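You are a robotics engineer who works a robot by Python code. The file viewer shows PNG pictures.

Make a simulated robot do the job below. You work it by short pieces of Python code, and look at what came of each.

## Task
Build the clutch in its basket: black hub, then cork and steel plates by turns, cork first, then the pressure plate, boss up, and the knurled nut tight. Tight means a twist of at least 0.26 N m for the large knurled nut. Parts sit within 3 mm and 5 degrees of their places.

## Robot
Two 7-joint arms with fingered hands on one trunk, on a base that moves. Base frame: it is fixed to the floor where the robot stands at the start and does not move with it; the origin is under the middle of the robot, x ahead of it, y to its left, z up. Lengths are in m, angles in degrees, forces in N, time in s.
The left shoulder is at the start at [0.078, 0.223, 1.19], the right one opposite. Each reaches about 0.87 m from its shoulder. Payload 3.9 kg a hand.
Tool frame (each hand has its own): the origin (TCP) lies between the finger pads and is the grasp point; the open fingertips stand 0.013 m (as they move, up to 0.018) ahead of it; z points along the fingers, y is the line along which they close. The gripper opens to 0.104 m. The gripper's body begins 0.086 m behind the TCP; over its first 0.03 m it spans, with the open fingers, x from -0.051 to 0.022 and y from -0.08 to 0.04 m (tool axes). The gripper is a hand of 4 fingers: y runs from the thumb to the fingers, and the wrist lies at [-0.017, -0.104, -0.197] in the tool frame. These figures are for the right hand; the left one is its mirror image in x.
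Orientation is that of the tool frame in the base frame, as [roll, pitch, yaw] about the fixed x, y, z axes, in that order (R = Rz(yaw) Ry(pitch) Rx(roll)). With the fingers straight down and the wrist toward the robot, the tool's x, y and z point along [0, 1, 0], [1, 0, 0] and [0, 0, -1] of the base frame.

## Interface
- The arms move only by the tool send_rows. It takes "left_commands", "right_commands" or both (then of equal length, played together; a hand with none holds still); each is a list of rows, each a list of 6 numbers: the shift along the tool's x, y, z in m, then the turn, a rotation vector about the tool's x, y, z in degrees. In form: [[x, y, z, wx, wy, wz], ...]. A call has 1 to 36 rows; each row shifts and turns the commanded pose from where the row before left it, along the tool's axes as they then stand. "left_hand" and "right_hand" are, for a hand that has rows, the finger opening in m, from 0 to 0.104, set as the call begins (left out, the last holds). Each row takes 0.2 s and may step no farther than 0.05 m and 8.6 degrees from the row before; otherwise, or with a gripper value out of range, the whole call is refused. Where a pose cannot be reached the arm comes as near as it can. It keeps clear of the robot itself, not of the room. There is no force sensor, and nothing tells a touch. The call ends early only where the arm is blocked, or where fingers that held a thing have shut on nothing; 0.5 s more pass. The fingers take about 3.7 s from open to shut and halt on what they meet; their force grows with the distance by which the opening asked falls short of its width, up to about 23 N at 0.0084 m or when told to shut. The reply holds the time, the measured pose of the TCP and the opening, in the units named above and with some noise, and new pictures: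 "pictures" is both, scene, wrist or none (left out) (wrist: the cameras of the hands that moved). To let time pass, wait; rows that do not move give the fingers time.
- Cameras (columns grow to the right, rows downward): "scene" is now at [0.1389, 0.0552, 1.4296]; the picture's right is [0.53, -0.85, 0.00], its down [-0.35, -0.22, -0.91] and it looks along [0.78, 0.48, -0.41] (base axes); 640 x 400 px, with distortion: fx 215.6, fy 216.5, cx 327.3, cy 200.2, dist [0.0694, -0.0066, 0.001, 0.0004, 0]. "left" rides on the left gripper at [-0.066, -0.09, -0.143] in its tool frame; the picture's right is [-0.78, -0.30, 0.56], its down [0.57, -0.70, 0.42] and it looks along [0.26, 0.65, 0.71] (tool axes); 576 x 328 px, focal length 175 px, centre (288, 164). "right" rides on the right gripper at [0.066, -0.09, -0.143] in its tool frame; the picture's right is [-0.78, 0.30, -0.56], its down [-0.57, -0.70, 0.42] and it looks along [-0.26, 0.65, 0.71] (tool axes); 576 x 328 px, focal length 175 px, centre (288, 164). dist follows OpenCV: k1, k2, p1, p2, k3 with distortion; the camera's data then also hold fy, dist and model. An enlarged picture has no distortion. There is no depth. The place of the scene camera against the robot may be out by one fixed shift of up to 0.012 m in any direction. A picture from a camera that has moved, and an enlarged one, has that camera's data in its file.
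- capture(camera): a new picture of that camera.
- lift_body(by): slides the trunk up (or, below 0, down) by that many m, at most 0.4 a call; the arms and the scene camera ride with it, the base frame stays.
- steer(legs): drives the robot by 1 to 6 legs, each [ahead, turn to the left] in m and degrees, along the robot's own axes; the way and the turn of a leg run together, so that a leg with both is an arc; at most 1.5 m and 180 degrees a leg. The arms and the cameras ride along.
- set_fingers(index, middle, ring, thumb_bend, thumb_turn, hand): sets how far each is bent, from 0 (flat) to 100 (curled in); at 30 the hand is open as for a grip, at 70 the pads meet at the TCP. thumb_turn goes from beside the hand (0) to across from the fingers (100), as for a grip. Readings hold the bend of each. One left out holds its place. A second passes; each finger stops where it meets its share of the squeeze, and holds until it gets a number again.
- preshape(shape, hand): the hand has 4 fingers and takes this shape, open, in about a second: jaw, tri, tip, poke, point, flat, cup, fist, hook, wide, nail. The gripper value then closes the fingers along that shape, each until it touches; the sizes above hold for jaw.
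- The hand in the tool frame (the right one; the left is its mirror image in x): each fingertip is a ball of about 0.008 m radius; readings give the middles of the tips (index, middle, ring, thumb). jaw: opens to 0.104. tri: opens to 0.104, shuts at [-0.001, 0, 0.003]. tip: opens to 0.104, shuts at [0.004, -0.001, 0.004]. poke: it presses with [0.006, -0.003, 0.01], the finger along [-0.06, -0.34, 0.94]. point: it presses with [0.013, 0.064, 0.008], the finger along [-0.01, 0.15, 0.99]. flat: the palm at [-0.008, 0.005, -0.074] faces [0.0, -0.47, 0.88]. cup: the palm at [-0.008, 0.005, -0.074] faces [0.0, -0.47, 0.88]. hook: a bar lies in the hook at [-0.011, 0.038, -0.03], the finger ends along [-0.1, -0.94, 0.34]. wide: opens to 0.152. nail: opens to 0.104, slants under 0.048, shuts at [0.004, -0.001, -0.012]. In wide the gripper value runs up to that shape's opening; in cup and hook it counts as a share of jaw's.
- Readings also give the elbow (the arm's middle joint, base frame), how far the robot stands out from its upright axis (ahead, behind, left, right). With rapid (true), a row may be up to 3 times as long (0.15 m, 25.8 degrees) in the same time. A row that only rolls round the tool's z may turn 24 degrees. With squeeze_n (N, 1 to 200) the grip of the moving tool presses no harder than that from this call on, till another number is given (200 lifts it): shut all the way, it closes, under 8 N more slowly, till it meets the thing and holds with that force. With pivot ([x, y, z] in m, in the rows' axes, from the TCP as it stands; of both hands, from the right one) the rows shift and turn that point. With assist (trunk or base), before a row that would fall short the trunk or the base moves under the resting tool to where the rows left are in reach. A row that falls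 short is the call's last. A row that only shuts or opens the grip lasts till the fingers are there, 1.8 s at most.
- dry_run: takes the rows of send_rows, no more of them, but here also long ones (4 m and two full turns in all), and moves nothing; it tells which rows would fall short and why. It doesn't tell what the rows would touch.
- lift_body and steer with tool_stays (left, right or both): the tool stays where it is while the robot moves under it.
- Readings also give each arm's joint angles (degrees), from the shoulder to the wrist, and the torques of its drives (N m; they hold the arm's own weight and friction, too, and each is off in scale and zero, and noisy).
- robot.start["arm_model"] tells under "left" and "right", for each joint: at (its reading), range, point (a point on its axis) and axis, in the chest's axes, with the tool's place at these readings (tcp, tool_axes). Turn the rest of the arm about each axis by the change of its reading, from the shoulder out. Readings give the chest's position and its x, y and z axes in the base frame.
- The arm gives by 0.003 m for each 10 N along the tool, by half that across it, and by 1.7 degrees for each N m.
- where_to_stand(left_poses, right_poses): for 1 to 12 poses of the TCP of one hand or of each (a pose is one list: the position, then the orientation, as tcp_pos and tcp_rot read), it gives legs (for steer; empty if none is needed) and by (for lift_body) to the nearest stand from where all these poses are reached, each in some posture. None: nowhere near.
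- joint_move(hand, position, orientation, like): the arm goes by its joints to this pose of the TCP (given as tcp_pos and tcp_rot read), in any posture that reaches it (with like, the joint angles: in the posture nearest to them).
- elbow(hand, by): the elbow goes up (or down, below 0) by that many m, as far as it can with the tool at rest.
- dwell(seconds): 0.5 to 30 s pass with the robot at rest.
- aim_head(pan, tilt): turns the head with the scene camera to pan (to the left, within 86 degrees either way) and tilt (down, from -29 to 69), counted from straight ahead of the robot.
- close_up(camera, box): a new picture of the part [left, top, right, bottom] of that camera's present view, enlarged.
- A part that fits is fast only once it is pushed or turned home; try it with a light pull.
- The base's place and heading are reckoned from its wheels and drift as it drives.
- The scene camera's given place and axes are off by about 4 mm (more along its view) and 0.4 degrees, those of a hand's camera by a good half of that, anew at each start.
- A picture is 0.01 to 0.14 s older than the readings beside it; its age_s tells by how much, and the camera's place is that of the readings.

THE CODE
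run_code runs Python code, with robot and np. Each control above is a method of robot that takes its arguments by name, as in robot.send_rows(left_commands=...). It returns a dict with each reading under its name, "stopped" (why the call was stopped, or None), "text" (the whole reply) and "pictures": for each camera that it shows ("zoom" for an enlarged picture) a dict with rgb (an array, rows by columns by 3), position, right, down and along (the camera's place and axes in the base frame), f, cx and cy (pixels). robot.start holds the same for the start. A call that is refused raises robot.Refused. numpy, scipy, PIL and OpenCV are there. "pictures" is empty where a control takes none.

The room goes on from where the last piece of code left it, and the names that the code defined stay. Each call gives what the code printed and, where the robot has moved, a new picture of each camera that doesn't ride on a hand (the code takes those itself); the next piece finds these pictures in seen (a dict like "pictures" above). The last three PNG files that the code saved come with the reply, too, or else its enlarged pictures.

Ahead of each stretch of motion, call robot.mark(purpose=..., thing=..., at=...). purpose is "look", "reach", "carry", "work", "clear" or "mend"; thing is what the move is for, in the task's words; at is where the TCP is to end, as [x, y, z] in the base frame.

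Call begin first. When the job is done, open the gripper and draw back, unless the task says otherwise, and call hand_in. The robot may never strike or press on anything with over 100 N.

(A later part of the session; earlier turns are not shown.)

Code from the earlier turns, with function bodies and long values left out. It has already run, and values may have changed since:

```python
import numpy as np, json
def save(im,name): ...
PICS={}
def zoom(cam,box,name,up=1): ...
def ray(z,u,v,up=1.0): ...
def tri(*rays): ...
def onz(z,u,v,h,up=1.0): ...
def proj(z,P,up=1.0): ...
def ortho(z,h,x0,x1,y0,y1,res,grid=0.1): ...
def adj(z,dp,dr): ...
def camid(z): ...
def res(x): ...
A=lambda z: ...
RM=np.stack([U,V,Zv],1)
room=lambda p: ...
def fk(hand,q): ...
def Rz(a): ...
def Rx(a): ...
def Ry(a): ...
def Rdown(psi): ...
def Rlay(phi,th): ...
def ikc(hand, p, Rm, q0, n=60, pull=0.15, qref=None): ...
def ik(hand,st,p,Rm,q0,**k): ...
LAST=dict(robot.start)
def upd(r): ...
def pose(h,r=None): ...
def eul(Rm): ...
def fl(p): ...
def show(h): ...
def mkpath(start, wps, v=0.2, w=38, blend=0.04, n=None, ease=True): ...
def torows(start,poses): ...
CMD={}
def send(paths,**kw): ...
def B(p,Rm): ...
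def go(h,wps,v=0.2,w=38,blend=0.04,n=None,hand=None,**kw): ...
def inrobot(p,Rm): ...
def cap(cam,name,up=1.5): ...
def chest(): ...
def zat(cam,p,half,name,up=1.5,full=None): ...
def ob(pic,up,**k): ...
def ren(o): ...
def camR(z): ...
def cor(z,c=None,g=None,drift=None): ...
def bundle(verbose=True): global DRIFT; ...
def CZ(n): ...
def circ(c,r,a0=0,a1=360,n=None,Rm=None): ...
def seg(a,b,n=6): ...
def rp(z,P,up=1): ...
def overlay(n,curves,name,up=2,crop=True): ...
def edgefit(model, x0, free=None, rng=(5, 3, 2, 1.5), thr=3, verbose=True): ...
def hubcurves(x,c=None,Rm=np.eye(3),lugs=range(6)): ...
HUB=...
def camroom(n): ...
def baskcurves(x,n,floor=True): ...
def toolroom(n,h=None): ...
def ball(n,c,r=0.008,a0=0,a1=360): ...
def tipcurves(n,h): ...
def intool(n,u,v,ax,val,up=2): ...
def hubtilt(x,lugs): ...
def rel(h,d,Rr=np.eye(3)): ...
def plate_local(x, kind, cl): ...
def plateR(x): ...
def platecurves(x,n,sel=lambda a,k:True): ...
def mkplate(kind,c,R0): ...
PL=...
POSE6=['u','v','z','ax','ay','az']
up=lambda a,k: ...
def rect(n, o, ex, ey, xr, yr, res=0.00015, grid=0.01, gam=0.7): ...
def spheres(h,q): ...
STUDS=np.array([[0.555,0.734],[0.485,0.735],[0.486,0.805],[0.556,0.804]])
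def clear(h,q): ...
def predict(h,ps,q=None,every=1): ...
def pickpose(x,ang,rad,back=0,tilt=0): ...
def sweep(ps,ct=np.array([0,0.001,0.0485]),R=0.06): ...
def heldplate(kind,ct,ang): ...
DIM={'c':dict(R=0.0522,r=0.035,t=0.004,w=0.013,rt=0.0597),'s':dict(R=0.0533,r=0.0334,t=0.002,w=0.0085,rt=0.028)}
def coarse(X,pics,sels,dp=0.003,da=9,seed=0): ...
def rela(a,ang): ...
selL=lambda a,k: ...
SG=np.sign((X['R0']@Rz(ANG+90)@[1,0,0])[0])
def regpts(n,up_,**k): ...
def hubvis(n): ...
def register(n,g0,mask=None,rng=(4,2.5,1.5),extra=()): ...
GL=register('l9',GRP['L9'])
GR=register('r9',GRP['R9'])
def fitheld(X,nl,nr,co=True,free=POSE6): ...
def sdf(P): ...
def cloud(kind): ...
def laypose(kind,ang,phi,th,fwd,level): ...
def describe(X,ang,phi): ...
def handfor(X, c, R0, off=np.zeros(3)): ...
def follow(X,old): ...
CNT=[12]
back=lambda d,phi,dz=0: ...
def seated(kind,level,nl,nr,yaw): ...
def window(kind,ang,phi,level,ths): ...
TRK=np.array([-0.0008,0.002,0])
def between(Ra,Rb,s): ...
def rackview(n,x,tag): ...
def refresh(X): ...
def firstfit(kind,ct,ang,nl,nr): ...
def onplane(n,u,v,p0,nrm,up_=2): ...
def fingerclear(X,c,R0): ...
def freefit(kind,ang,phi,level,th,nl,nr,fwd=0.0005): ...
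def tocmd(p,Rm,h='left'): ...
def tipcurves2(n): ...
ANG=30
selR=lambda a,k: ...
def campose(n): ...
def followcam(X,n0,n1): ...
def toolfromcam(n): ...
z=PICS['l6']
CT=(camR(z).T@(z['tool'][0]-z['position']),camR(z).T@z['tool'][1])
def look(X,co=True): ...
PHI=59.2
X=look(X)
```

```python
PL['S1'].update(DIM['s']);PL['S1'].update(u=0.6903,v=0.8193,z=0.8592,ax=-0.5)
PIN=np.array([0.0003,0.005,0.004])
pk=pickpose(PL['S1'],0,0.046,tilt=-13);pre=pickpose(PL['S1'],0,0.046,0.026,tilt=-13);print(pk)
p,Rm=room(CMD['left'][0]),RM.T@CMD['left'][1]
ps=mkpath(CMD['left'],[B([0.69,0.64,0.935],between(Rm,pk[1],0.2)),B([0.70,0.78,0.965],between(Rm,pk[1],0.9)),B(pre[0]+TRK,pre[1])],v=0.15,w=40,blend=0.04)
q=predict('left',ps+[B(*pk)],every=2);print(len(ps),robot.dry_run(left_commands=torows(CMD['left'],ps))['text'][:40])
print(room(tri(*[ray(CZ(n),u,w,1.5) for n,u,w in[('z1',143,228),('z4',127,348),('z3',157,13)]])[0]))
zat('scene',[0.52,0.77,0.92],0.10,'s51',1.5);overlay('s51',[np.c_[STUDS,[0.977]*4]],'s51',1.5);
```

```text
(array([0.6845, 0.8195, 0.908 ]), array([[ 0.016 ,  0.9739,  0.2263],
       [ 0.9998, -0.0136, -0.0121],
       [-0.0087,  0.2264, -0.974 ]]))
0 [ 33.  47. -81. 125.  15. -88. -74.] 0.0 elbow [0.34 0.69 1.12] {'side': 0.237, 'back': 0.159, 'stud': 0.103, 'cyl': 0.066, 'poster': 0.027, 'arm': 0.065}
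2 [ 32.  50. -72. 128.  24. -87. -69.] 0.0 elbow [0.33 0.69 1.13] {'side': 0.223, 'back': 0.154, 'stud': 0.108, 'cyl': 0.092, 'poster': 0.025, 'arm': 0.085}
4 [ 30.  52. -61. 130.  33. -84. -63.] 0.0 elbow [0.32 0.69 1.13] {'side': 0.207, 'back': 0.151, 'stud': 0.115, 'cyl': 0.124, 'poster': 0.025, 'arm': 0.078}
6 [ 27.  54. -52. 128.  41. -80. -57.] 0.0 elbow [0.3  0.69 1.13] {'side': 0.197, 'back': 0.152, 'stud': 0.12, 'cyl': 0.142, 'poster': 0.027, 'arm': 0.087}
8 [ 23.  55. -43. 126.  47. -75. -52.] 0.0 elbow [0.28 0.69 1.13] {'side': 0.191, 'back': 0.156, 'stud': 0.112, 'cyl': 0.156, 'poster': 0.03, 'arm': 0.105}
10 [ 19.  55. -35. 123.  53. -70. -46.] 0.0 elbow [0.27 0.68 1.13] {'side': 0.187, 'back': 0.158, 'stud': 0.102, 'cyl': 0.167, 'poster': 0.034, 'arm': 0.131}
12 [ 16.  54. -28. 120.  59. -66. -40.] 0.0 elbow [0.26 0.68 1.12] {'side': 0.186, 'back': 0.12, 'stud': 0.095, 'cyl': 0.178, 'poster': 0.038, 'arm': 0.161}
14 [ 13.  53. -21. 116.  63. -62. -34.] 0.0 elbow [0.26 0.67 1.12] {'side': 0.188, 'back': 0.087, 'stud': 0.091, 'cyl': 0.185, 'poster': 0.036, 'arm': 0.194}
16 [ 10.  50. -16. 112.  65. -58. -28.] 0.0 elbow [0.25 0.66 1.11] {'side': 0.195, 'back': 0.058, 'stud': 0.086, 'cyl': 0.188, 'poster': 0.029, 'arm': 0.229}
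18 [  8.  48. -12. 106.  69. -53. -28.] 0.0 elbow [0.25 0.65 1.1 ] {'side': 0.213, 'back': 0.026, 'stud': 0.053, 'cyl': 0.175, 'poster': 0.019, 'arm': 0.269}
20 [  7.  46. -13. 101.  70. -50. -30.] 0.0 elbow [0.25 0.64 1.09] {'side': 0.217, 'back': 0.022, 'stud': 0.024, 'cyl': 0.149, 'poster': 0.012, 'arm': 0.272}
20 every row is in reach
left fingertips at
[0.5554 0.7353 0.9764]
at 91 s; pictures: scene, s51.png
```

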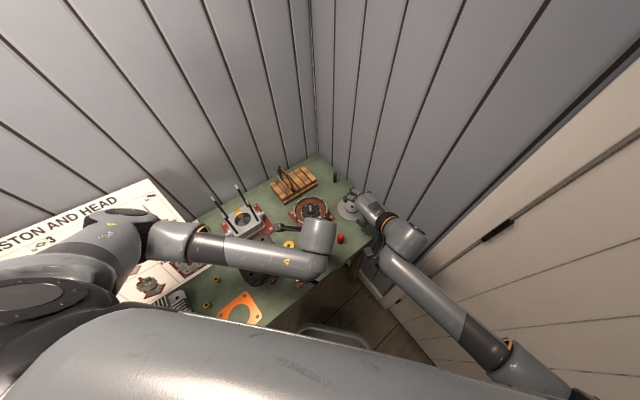

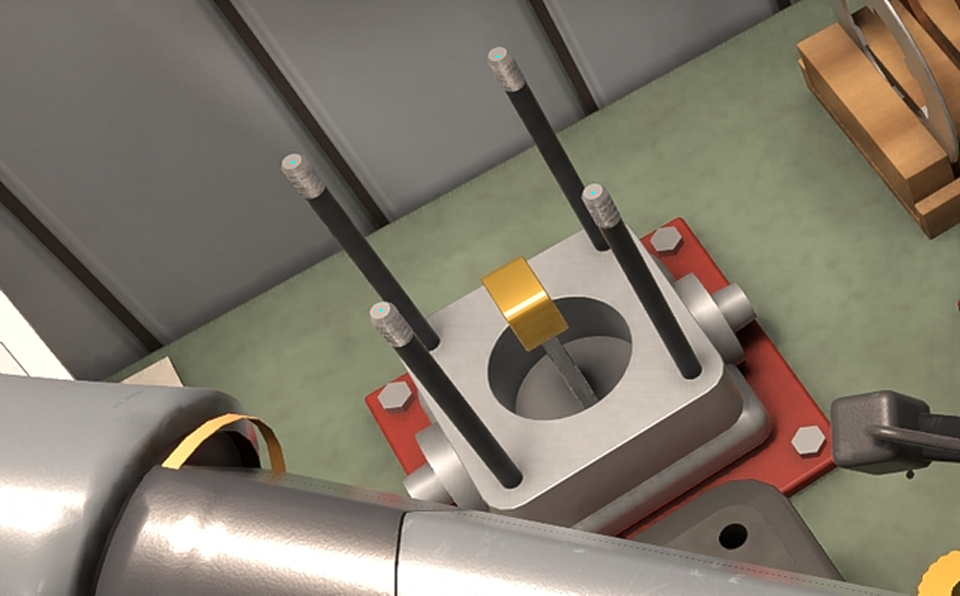

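```python
robot.mark(purpose='reach',thing='steel plate',at=fl(RM@pk[0]))
send({'left':ps},left_hand=0.009);show('left');print(LAST['left_fingertips'],clear('left',LAST['left_joint angles']))
zat('right',[0.56,0.79,1.0],0.12,'r53',1.5)
x=rackview('S1',PL['S1'],'52')
print(toolfromcam('l52')[0])
save(rect('r52',[0,0.82,0],[1,0,0],[0,0,1],(0.65,0.76),(0.88,0.97),res=0.000125),'r52.png')
```

```text
left err mm(room) [ 0.6 -1.2  1.4] deg [0.1  0.19 0.11]
left t 95.3 room [0.6843 0.8205 0.9354] base [0.9996 0.3772 0.9354] [167.1, 0.4, 59.7] gap 0.0103 
  q [7.4, 46.3, -10.3, 104.2, 68.9, -53.5, -27.6] elbow [0.246 0.643 1.093] tq [6.85, 6.55, 9.65, 6.74, -0.4, 0.88, 0.01]
[[-0.0081, 0.0118, 0.0029], [0.0106, 0.0124, 0.0048], [0.0295, -0.0078, -0.0549], [0.0, -0.0135, 0.0024]] {'side': 0.217, 'back': 0.02, 'stud': 0.049, 'cyl': 0.173, 'poster': 0.015, 'arm': 0.278}
{'u': 0.6909, 'v': 0.8191, 'ax': -0.3142} n 126 med 0.23
[0.685  0.8208 0.9337]
at 95 s; pictures: scene, r53.png, l52.png, r52.png
```

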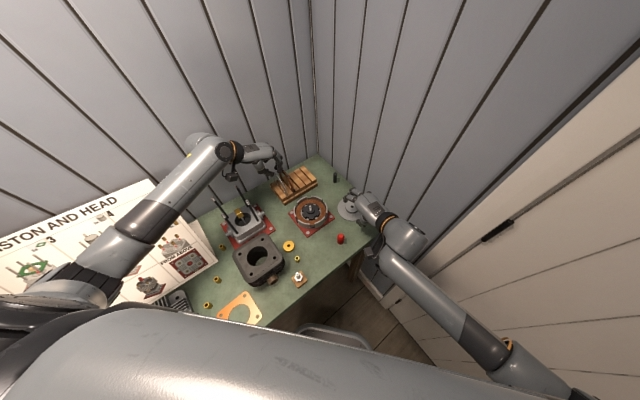

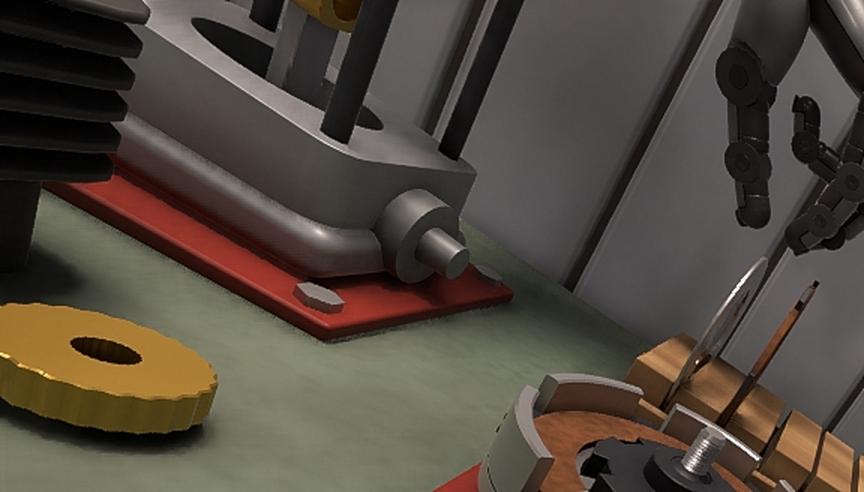

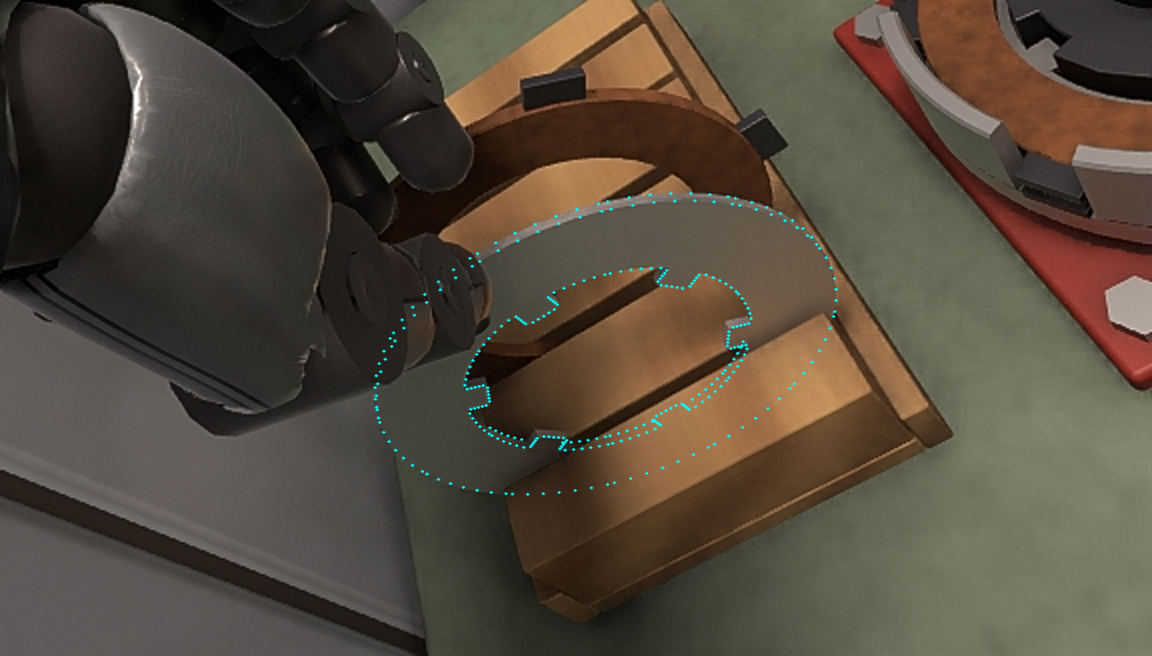

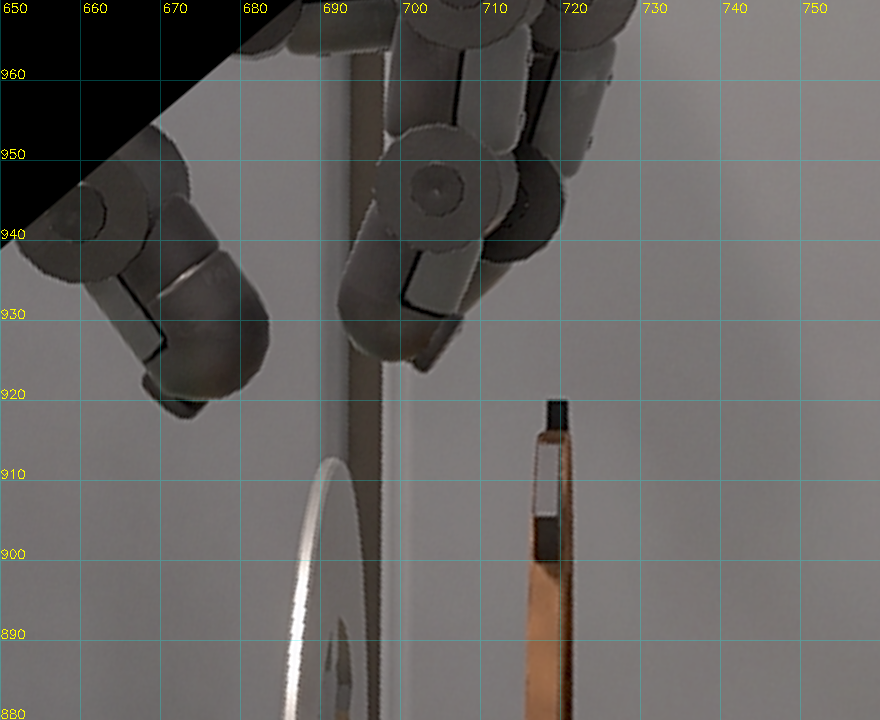

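```python
go('left',[rel('left',[-0.0003,-0.001,-0.0255])],v=0.035)
go('left',[rel('left',[0.0015,0,0])],n=4,hand=0.0,squeeze_n=22)
show('left');print(LAST['left_fingertips'])
zat('right',[0.70,0.81,0.895],0.06,'r54',2)['grp']='r9';zat('left',[0.69,0.815,0.885],0.065,'l54',1.5)
save(rect('r54',[0,0.82,0],[1,0,0],[0,0,1],(0.65,0.76),(0.84,0.95),res=0.00015),'r54.png')
INRACK=['C1']
p,Rm=room(CMD['left'][0]),RM.T@CMD['left'][1]
lay=(np.array([0.679,0.650,0.905]),Rlay(29.9,31))
ps2=mkpath(CMD['left'],[B(p+[0.001,0,0.07],Rm),B(p+[-0.003,-0.12,0.085],between(Rm,lay[1],0.15)),B(*lay)],v=0.11,w=40,blend=0.03)
sweep([(a,b@Rx(10)) for a,b in ps2],R=0.054);predict('left',ps2,every=4);print(robot.dry_run(left_commands=torows(CMD['left'],ps2))['text'][:40])
```

```text
left err mm(room) [0.7 0.1 1.3] deg [0.2  0.18 0.11]
left err mm(room) [-1.2 -1.6  0.8] deg [0.2  0.18 0.11]
left t 98.6 room [0.6837 0.8192 0.9093] base [0.9984 0.3763 0.9093] [167.1, 0.3, 59.7] gap 0.0001 
  q [7.1, 44.7, -11.9, 101.5, 68.7, -51.4, -30.1] elbow [0.254 0.636 1.086] tq [7.62, 6.59, 9.43, 7.82, -0.51, 0.93, 0.12]
[[-0.0073, 0.0063, 0.0042], [0.0114, 0.0063, 0.003], [0.0299, -0.0069, -0.0608], [0.0014, -0.0061, 0.0028]]
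[(28, 813), (28, 827), (28, 848), (27, 865), (26, 876), (24, 880), (22, 883), (21, 886), (22, 888), (25, 889), (26, 887), (23, 884), (21, 880), (19, 878), (18, 876), (17, 874), (18, 872), (18, 872), (18, 871), (20, 871), (20, 871), (21, 871), (22, 871), (24, 871), (26, 871), (30, 869), (32, 868), (34, 867)]
0 [  7.  45. -11. 102.  69. -52. -30.] 0.0 elbow [0.25 0.64 1.09] {'side': 0.216, 'back': 0.02, 'stud': 0.032, 'cyl': 0.156, 'poster': 0.013, 'arm': 0.274}
4 [  7.  49.  -9. 111.  69. -57. -24.] 0.0 elbow [0.24 0.65 1.1 ] {'side': 0.215, 'back': 0.035, 'stud': 0.088, 'cyl': 0.195, 'poster': 0.028, 'arm': 0.269}
8 [  3.  52. -13. 126.  62. -59. -26.] 0.0 elbow [0.22 0.64 1.11] {'side': 0.212, 'back': 0.114, 'stud': 0.104, 'cyl': 0.193, 'poster': 0.059, 'arm': 0.197}
12 [  8.  57. -22. 130.  61. -62. -43.] 0.0 elbow [0.23 0.66 1.13] {'side': 0.212, 'back': 0.151, 'stud': 0.108, 'cyl': 0.176, 'poster': 0.052, 'arm': 0.154}
16 [ 14.  60. -34. 131.  56. -65. -64.] 0.0 elbow [0.24 0.68 1.14] {'side': 0.22, 'back': 0.165, 'stud': 0.096, 'cyl': 0.146, 'poster': 0.043, 'arm': 0.128}
20 [ 19.  62. -47. 133.  46. -68. -84.] 0.0 elbow [0.25 0.69 1.15] {'side': 0.237, 'back': 0.155, 'stud': 0.084, 'cyl': 0.109, 'poster': 0.04, 'arm': 0.121}
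24 [  23.   62.  -61.  133.   32.  -70. -102.] 0.0 elbow [0.26 0.7  1.15] {'side': 0.257, 'back': 0.15, 'stud': 0.08, 'cyl': 0.069, 'poster': 0.038, 'arm': 0.131}
27 [  25.   62.  -67.  132.   23.  -71. -111.] 0.0 elbow [0.26 0.7  1.16] {'side': 0.267, 'back': 0.148, 'stud': 0.083, 'cyl': 0.051, 'poster': 0.037, 'arm': 0.141}
every row is in reach
left fingertips at
at 99 s; pictures: scene, l54.png, r54.png
```

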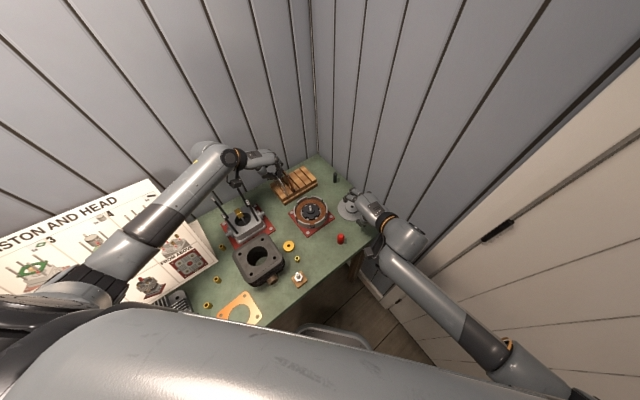

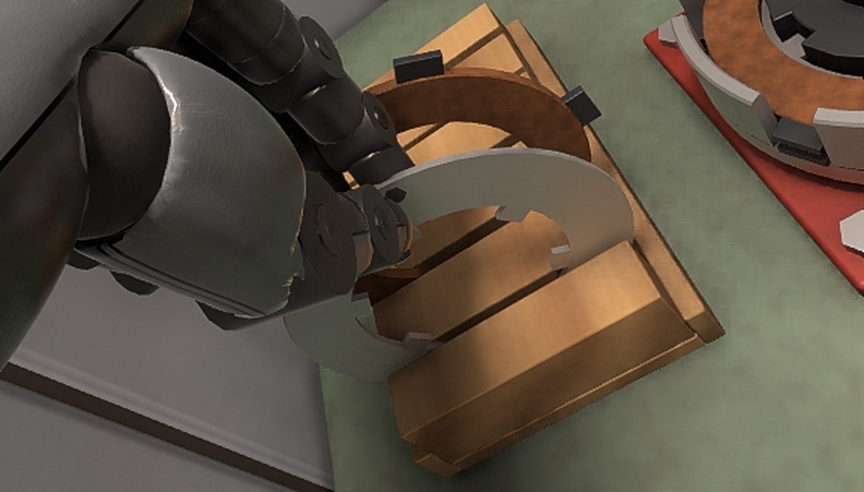

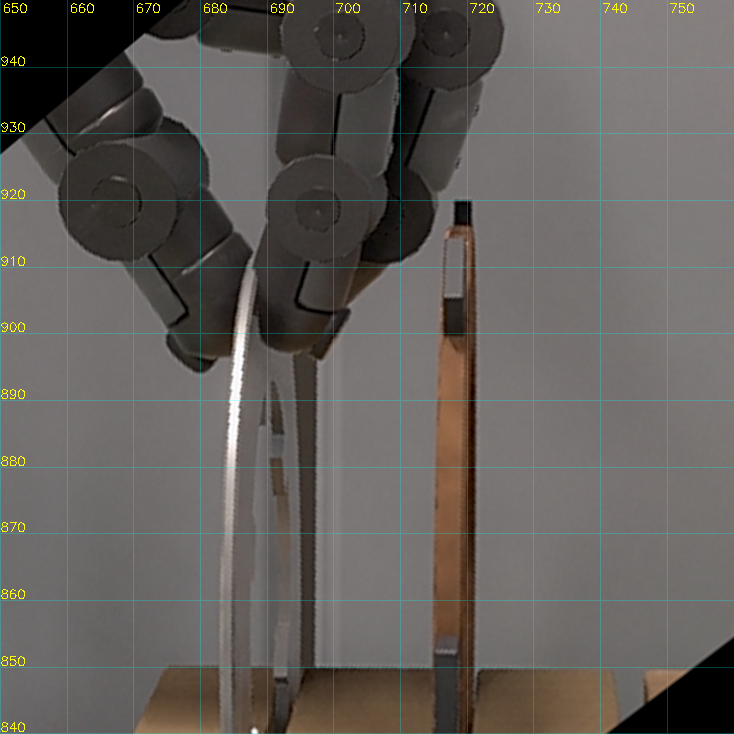

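```python
robot.mark(purpose='carry',thing='steel plate',at=fl(RM@[0.679,0.650,0.87]))
send({'left':ps2});show('left');print(LAST['left_fingertips'])
ANG=0;PHI=29.9
selR=lambda a,k:40<SG*rela(a,ANG) or SG*rela(a,ANG)<-120
def firstfit(kind,rad,tilt,ang,nl,nr):
    p,Rm=toolfromcam(nl);p=p+[0.0025,0.0007,0.0005]+Rm@[0.0005,0.0015,0.003];Rm=Rm@Rx(tilt)
    X=mkplate(kind,p+Rm@[0,0,rad],np.stack([-Rm[:,2],np.cross(Rm[:,1],-Rm[:,2]),Rm[:,1]],1)@Rz(-ang))
    X=refresh(coarse(X,[nl],[selL],dp=0.003))
    X=refresh(edgefit(lambda x:[(nl,c) for c in platecurves(x,nl,selL)],X,free=POSE6,rng=(3,2,1.5),thr=2));describe(X,ANG,PHI)
    X=refresh(fitheld(X,nl,nr,False));X['pic']=nl;describe(X,ANG,PHI);return X
zat('right',[0.71,0.665,0.865],0.075,'r55',2);zat('left',[0.72,0.67,0.86],0.075,'l55',2)
register('l55',GL,rng=(6,4,2.5,1.5));register('r55',GR)
X=firstfit('s',0.045,9,0,'l55','r55')
for th in(18,19,20,21,22,24): print(th,fingerclear(X,*laypose('s',0,29.9,th,0.002,0.833)))
h=edgefit(lambda x:[(n,c) for n in('l50','r55') for c in hubcurves(x)],HUB,free=['u','v','z','a'],rng=(3,2,1.5))
window('s',0,29.9,0.833,(22,20,18,16,14,11,8,6,4,3,0))
```

```text
left err mm(room) [ 1.6 -2.4  0.7] deg [-0.14  0.04  0.1 ]
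left t 104.7 room [0.6806 0.6476 0.9057] base [0.9113 0.2285 0.9057] [-121.1, -0.1, -89.5] gap 0.0001 
  q [25.0, 62.1, -67.2, 132.3, 24.0, -71.1, -111.4] elbow [0.266 0.696 1.156] tq [6.09, 4.36, 8.48, 6.93, -1.68, 0.36, -0.05]
[[-0.0073, 0.0063, 0.0042], [0.0114, 0.0063, 0.003], [0.0295, -0.0042, -0.0637], [-0.0001, -0.0062, 0.0031]]
l55 reg [2.1 1.1 0.4] [-0.03 -0.27  0.09] n 274 med 0.37
r55 reg [-0.3  1.6 -2. ] [-0.04  0.11  0.05] n 427 med 0.57
coarse [-0.0007  0.0023  0.     -5.9063  5.1212 -1.861 ] -141.4
{'u': 0.7203, 'v': 0.669, 'z': 0.88, 'ax': 0.2843, 'ay': 0.3261, 'az': 0.5832} n 225 med 0.13
fwd -0.2 left -1.3 z 0.8800 yaw -0.8 roll -2.3 tilt 29.7 low 0.8529 clr [np.float64(10.8), np.float64(18.6)]
{'u': 0.72, 'v': 0.6689, 'z': 0.8805, 'ax': 0.142, 'ay': 0.1253, 'az': 0.0762} n 375 med 0.23
fwd -0.5 left -1.2 z 0.8805 yaw -0.7 roll -2.1 tilt 29.7 low 0.8533 clr [np.float64(11.5), np.float64(18.2)]
18 [(56, -8.8), (61, -10.2), (67, -11.6), (72, -13.0), (78, -14.4), (83, -15.8)]
19 [(56, -6.9), (61, -8.2), (67, -9.5), (72, -10.8), (78, -12.1), (83, -13.4)]
20 [(56, -5.1), (62, -6.3), (67, -7.5), (72, -8.7), (78, -9.9), (83, -11.1)]
21 [(56, -3.2), (62, -4.3), (67, -5.4), (73, -6.5), (78, -7.6), (84, -8.7)]
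22 [(56, -1.3), (62, -2.4), (67, -3.4), (73, -4.4), (78, -5.4), (84, -6.4)]
24 [(56, 2.3), (62, 1.5), (67, 0.7), (73, -0.1), (78, -0.9), (84, -1.7)]
{'u': 0.7197, 'v': 0.6699, 'z': 0.8475, 'a': 89.9046} n 486 med 0.5
22 best 0.0 clr 2.09 free [-4.  15.8] foot [-8.2 11.6]
20 best 0.6 clr 1.49 free [-4.   4.2] foot [-7.5  0.7]
18 best 2.0 clr 1.18 free [-4.   3.8] foot [-6.9  0.9]
16 best 1.8 clr 1.16 free [-4.   3.4] foot [-6.3  1.1]
14 best 1.6 clr 1.16 free [0.4 3. ] foot [-1.4  1.2]
11 best 1.2 clr 1.2 free [0.  2.4] foot [-1.2  1.2]
8 best 0.8 clr 1.11 free [-0.4  2. ] foot [-1.1  1.3]
6 best 0.4 clr 0.9 free [-0.6  1.8] foot [-1.   1.4]
4 best 0.0 clr 0.75 free [-0.6  1. ] foot [-0.8  0.8]
3 best 0.0 clr 0.81 free [-0.8  0.8] foot [-0.9  0.7]
0 best 0.0 clr 0.9 free [-0.8  0.8] foot [-0.8  0.8]
at 105 s; pictures: scene, l55.png, r55.png
```

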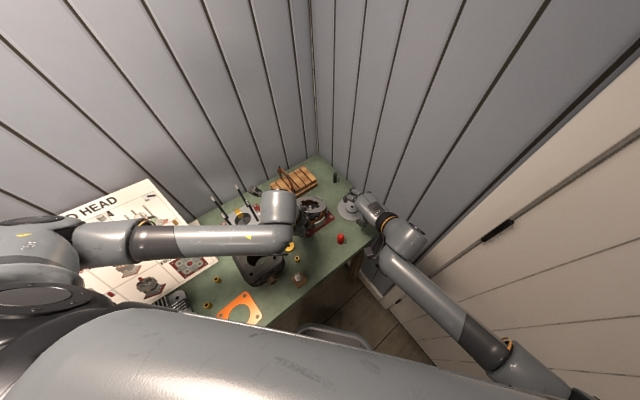

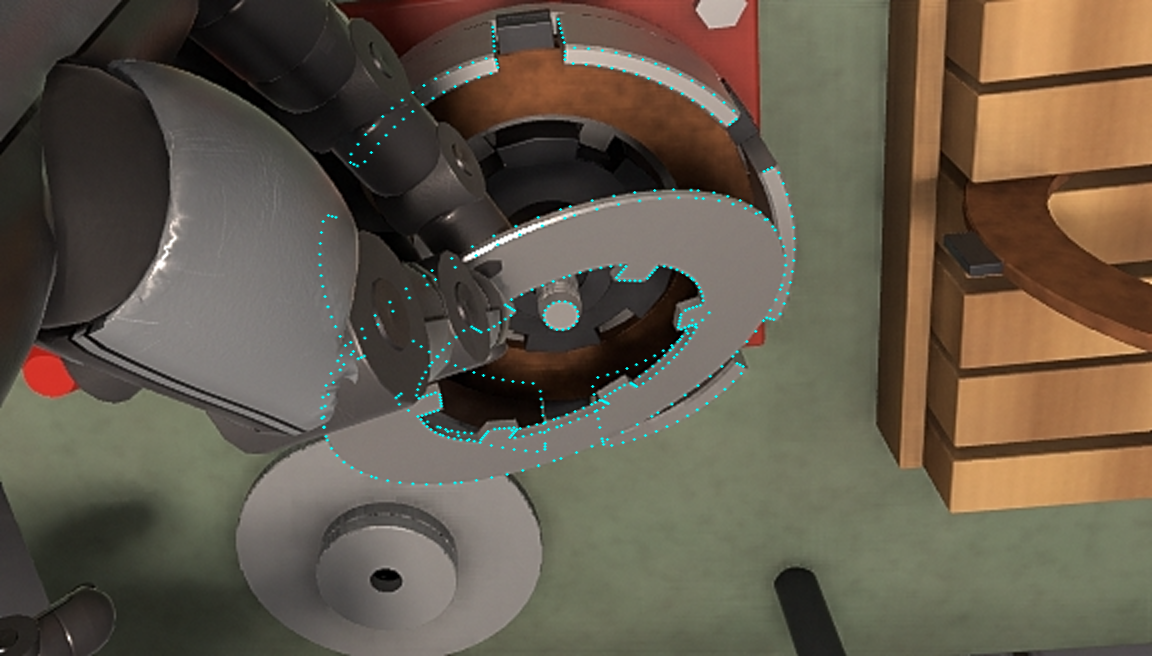

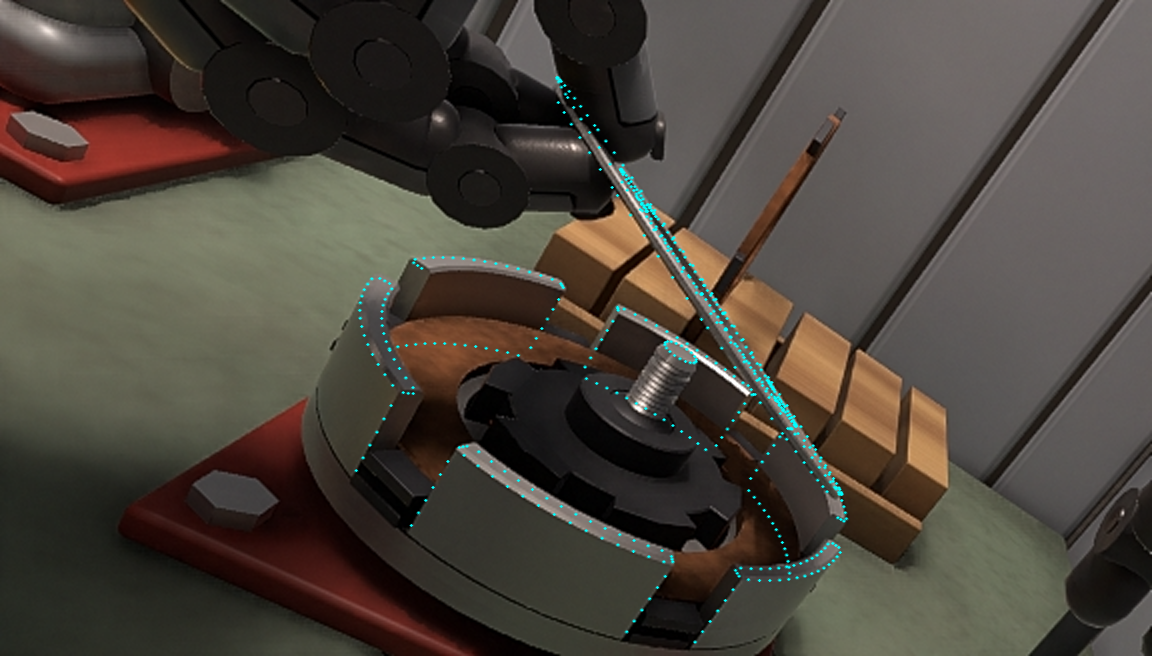

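```python
Cl=cloud('s')
def footof(th,f): return f-(0.053*(1-np.cos(np.radians(th)))+0.001*np.sin(np.radians(th)))
for th in(24,27,30,32,34,36,38,42):
    for f in np.arange(0,0.016,0.0001):
        c,R0=laypose('s',0,29.9,th,f,0.833)
        if sdf(Cl@R0.T+c)[0].min()<0: break
    print(th,'max fwd',round(f*1000,1),'foot',round(footof(th,f)*1000,1))
# planar fall of the plate about a foot that may slide
def fall(th0,mu,foot0):
    R_=0.053;I=(0.053**2+0.0333**2)/4;g=9.81;th=np.radians(th0);w=0;x=foot0-R_*np.cos(th);vx=0;dt=1e-5;out={}
    while th>np.radians(3.5):
        s,c=np.sin(th),np.cos(th);vf=vx-R_*s*w
        al=-g*R_*c/(I+R_**2);N=g+R_*c*al-R_*s*w*w;F=R_*s*al+R_*c*w*w
        if abs(vf)>1e-4 or abs(F)>mu*N:
            k=mu*(-np.sign(vf) if abs(vf)>1e-4 else np.sign(F))
            N=(g-R_*s*w*w)/(1+R_*R_*c*(c+k*s)/I);F=k*N;al=-N*R_*(c+k*s)/I
        w+=al*dt;vx+=F*dt;th+=w*dt;x+=vx*dt
        for a in(15,8,3.6):
            if a not in out and th<np.radians(a): out[a]=round(1000*float(x+R_*np.cos(th)),1)
    return out
for th0 in(22,28,34):
    print(th0,[(mu,fall(th0,mu,0)) for mu in(0.2,0.4,0.6,0.9)])
```

```text
24 max fwd 5.1 foot 0.1
27 max fwd 5.7 foot -0.5
30 max fwd 6.5 foot -1.1
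32 max fwd 7.1 foot -1.5
34 max fwd 7.6 foot -2.0
36 max fwd 8.4 foot -2.3
38 max fwd 9.2 foot -2.7
42 max fwd 11.0 foot -3.3
22 [(0.2, {15: 1.5, 8: 2.3, 3.6: 2.4}), (0.4, {15: 0.9, 8: 1.1, 3.6: 1.0}), (0.6, {15: 0.2, 8: 0.2, 3.6: 0.1}), (0.9, {15: -0.0, 8: -0.0, 3.6: -0.0})]
28 [(0.2, {15: 3.4, 8: 4.1, 3.6: 4.2}), (0.4, {15: 2.1, 8: 2.2, 3.6: 2.0}), (0.6, {15: 0.5, 8: 0.5, 3.6: 0.3}), (0.9, {15: -0.0, 8: -0.0, 3.6: -0.2})]
34 [(0.2, {15: 5.6, 8: 6.3, 3.6: 6.4}), (0.4, {15: 3.5, 8: 3.5, 3.6: 3.2}), (0.6, {15: 0.8, 8: 0.6, 3.6: 0.3}), (0.9, {15: -0.0, 8: -0.1, 3.6: -0.4})]
at 105 s; pictures: none, as the robot has not moved
```

```python
def handfor(X,c,R0,off=np.array([0.0025,0.0007,0.0003])):
    p=toolfromcam(X['pic'])[0]+off;Q=R0@plateR(X).T
    return rel('left',Q@(p-np.array([X['u'],X['v'],X['z']]))+c-p,Q)
c,R0=laypose('s',0,29.9,33,0.0066,0.8331);c=c+[0,-0.0002,0]
bk=Rz(29.9)@[-0.0012,0,0]
go('left',[handfor(X,c+bk+[0,0,0.016],R0),handfor(X,c+bk+[0,0,0.006],R0)],v=0.03,w=12,blend=0.004)
CNT[0]=55;X=look(X)
```

```text
left err mm(room) [ 1.  -0.2  0.9] deg [0.14 0.   0.08]
l56 reg [3.2 0.8 0.6] [-0.03 -0.26  0.05] n 290 med 0.39
r56 reg [-0.5  1.6 -1.8] [-0.1   0.11  0.01] n 414 med 0.52
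coarse [-0.0003  0.0003 -0.0004  0.4023 -0.4379  0.8031] -147.3
{'u': 0.7259, 'v': 0.6741, 'z': 0.8685, 'ax': 0.0536, 'ay': 0.4636, 'az': -0.0299} n 218 med 0.13
fwd 7.2 left 0.4 z 0.8685 yaw 0.6 roll 0.6 tilt 32.5 low 0.8392 clr [np.float64(0.5), np.float64(11.8)]
{'u': 0.7257, 'v': 0.6741, 'z': 0.8689, 'ax': -0.0118, 'ay': 0.1426, 'az': 0.0287} n 356 med 0.24
fwd 7.0 left 0.5 z 0.8689 yaw 0.6 roll 0.7 tilt 32.6 low 0.8395 clr [np.float64(0.8), np.float64(12.0)]
tool [0.6876 0.6516 0.896 ] [0.6866 0.6531 0.8965]
at 106 s; pictures: scene, l56.png, r56.png
```

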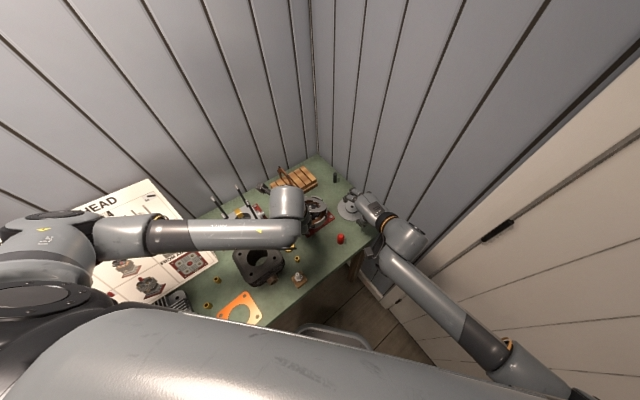

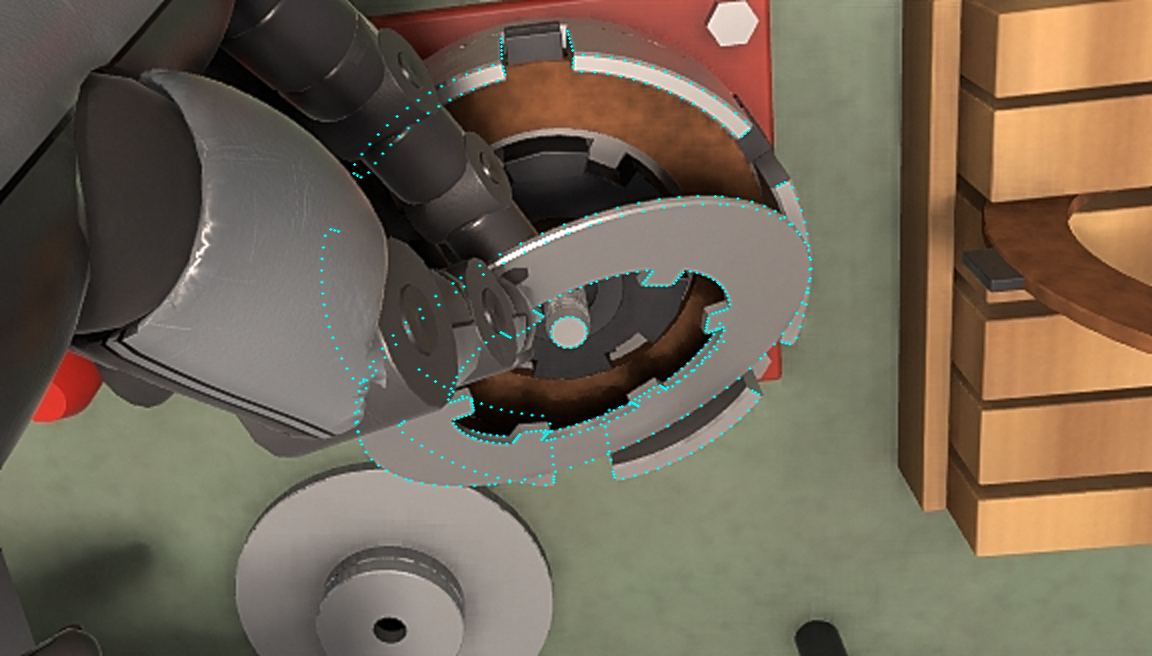

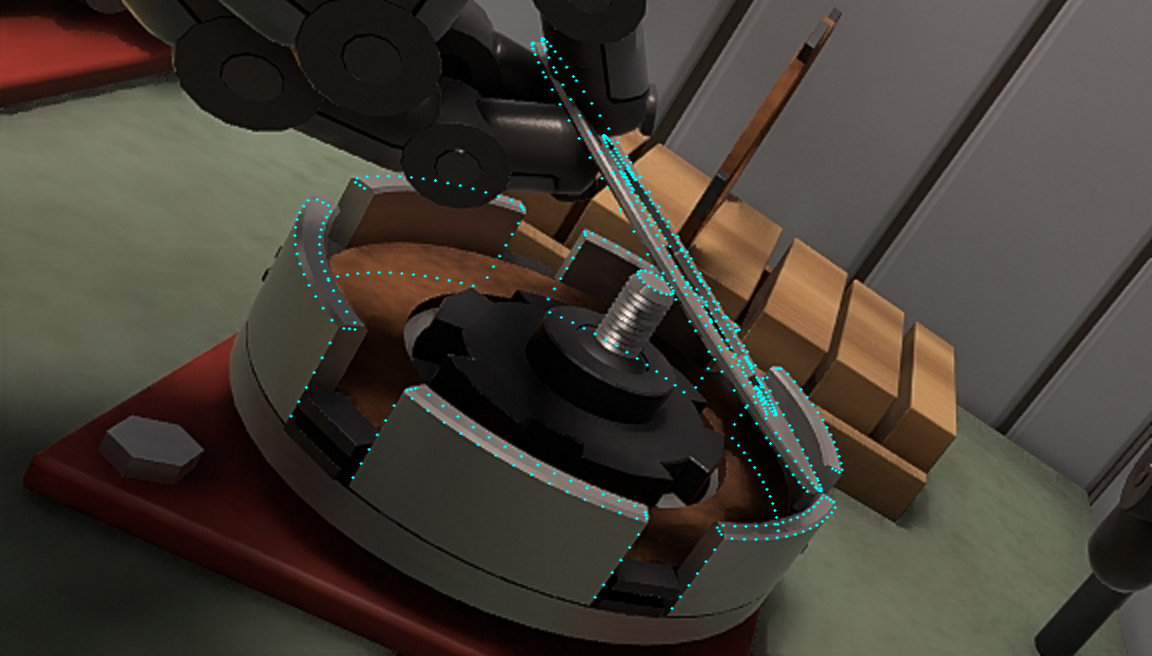

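```python
cx=np.array([X['u'],X['v'],X['z']]);c2=c+np.r_[0.35*(cx-c)[:2],0]
go('left',[handfor(X,c2,R0)],v=0.018,w=10)
X=look(X)
robot.mark(purpose='clear',thing='steel plate',at=fl(back(0.035,29.9)[0]))
upd(robot.set_fingers(index=69,middle=69,thumb_bend=61,hand='left'));print(LAST['left_fingertips'])
X=look(X)
```

```text
left err mm(room) [ 2.4 -1.2  1.7] deg [0.11 0.   0.31]
l57 reg [ 3.1  1.2 -0.1] [-0.02 -0.25  0.04] n 289 med 0.37
r57 reg [-0.4  1.7 -2. ] [-0.07  0.12  0.05] n 419 med 0.53
coarse [-0.0003  0.0003 -0.001  -0.394  -0.7139 -0.0621] -160.3
{'u': 0.7253, 'v': 0.673, 'z': 0.8628, 'ax': 0.397, 'ay': 0.5472, 'az': 0.1071} n 223 med 0.13
fwd 6.1 left -0.2 z 0.8628 yaw 0.2 roll -0.1 tilt 33.0 low 0.8331 clr [np.float64(0.5), np.float64(5.8)]
{'u': 0.7253, 'v': 0.6731, 'z': 0.8629, 'ax': -0.0498, 'ay': 0.0708, 'az': 0.0261} n 362 med 0.22
fwd 6.1 left -0.2 z 0.8629 yaw 0.2 roll -0.1 tilt 33.1 low 0.8331 clr [np.float64(0.5), np.float64(5.8)]
tool [0.687  0.6509 0.8913] [0.6877 0.6522 0.8915]
[[-0.0072, 0.0085, 0.0042], [0.0117, 0.0066, 0.004], [0.0295, -0.0042, -0.0637], [0.0034, -0.0178, 0.0026]]
l58 reg [ 3.2  1.2 -0.2] [-0.02 -0.25  0.04] n 273 med 0.35
r58 reg [-0.3  1.4 -1.8] [-0.05  0.12  0.04] n 419 med 0.53
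coarse [ 0.0004  0.001   0.0002 -0.6519  0.3768 -0.4701] -122.6
{'u': 0.7257, 'v': 0.6735, 'z': 0.8631, 'ax': 0.1338, 'ay': 0.6549, 'az': 0.6343} n 187 med 0.14
fwd 6.7 left -0.1 z 0.8631 yaw 0.4 roll -0.0 tilt 34.2 low 0.8325 clr [np.float64(0.5), np.float64(5.6)]
{'u': 0.726, 'v': 0.6736, 'z': 0.8626, 'ax': -0.0129, 'ay': -0.0737, 'az': -0.0366} n 332 med 0.23
fwd 7.1 left -0.1 z 0.8626 yaw 0.3 roll -0.1 tilt 34.1 low 0.8320 clr [np.float64(0.1), np.float64(5.2)]
tool [0.6869 0.6509 0.8913] [0.6875 0.6521 0.8915]
at 109 s; pictures: scene, r57.png, l58.png, r58.png
```

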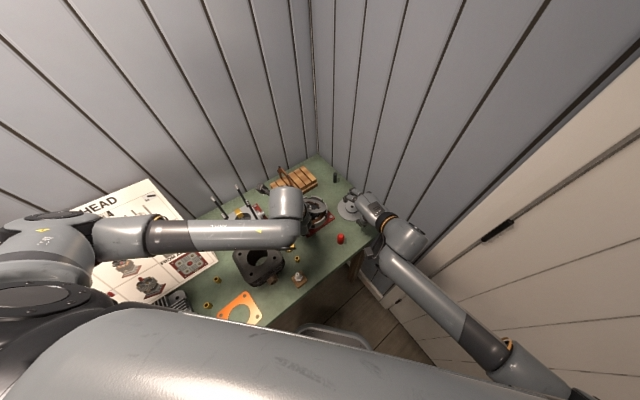

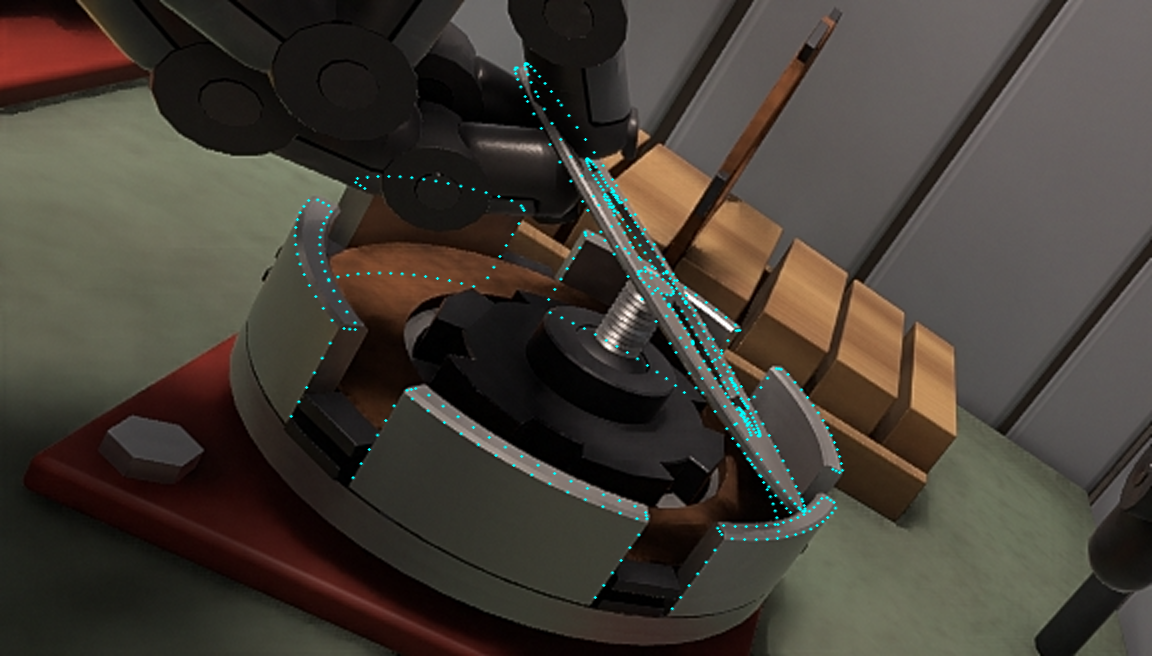

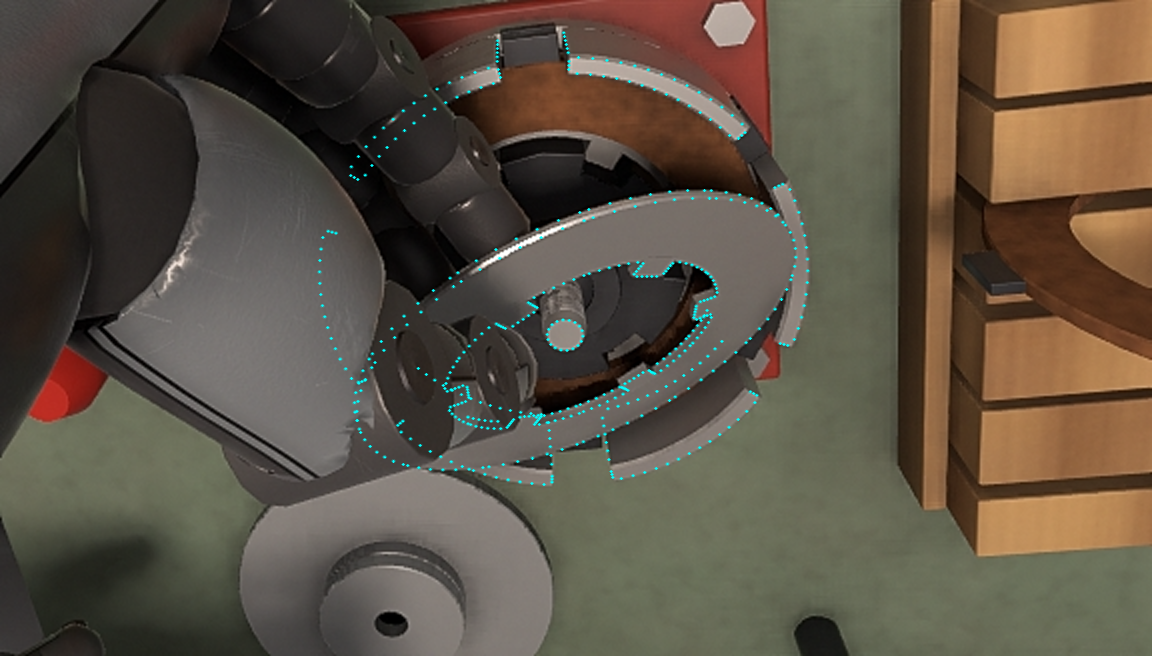

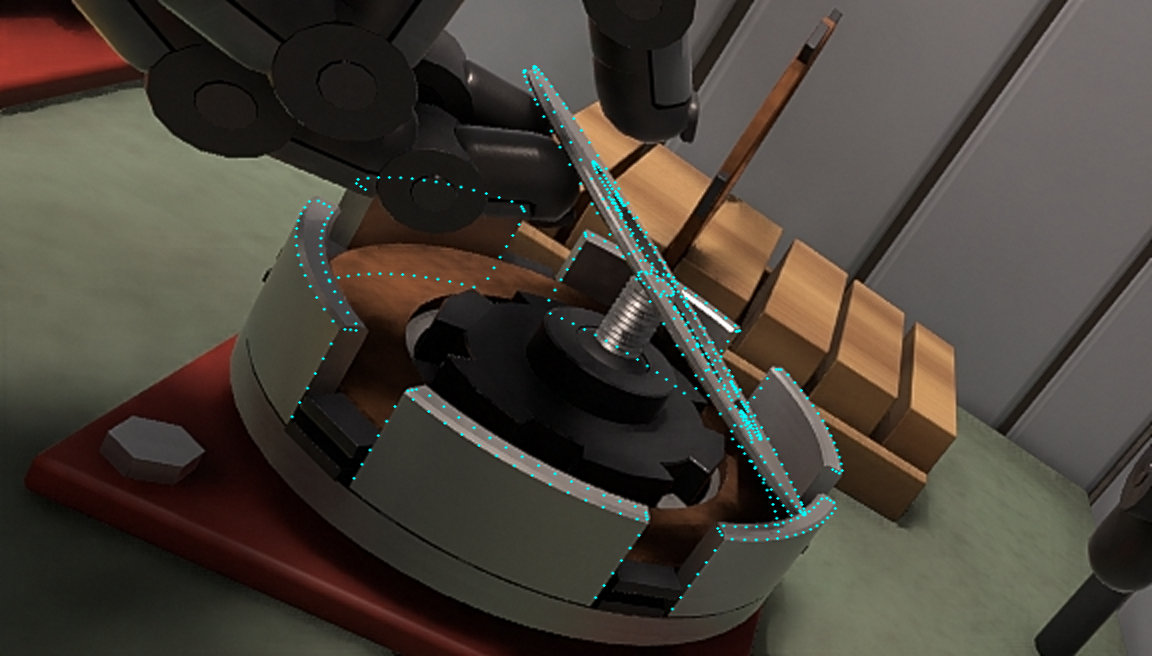

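```python
go('left',[back(0.0045,29.9,0.0015)],n=2)
def lookfree(X,dp=0.004):
    CNT[0]+=1;nl,nr='l%d'%CNT[0],'r%d'%CNT[0]
    zat('right',[0.72,0.665,0.855],0.07,nr,2);zat('left',[0.72,0.67,0.85],0.075,nl,2)
    register(nl,GL);register(nr,GR)
    X=refresh(coarse(refresh(X),[nl],[selL],dp=dp,da=4))
    X=refresh(edgefit(lambda x:[(nl,c) for c in platecurves(x,nl,selL)],X,free=POSE6,rng=(2,1.5),thr=2));describe(X,ANG,PHI)
    X=refresh(fitheld(X,nl,nr,False));X['pic']=nl;describe(X,ANG,PHI);print('tool',toolfromcam(nl)[0]);return X
X=lookfree(X)
```

```text
left err mm(room) [ 1.1 -0.2  1.6] deg [ 0.16 -0.08  0.21]
l59 reg [ 1.6  0.5 -0.1] [-0.02 -0.24  0.04] n 276 med 0.35
r59 reg [-0.4  1.5 -1.9] [-0.04  0.12  0.04] n 418 med 0.51
coarse [-0.0023 -0.0005 -0.0004  0.3226 -1.2566 -0.3541] -133.8
{'u': 0.7255, 'v': 0.6733, 'z': 0.8622, 'ax': 0.2522, 'ay': 0.422, 'az': 0.5291} n 201 med 0.15
fwd 6.4 left -0.1 z 0.8622 yaw 0.5 roll -0.0 tilt 33.1 low 0.8324 clr [np.float64(0.3), np.float64(5.2)]
{'u': 0.7257, 'v': 0.6734, 'z': 0.8619, 'ax': -0.1155, 'ay': -0.0026, 'az': 0.002} n 336 med 0.24
fwd 6.7 left -0.2 z 0.8619 yaw 0.5 roll -0.1 tilt 33.2 low 0.8320 clr [np.float64(0.1), np.float64(4.9)]
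tool [0.6846 0.649  0.8921]
at 109 s; pictures: scene, l59.png, r59.png
```

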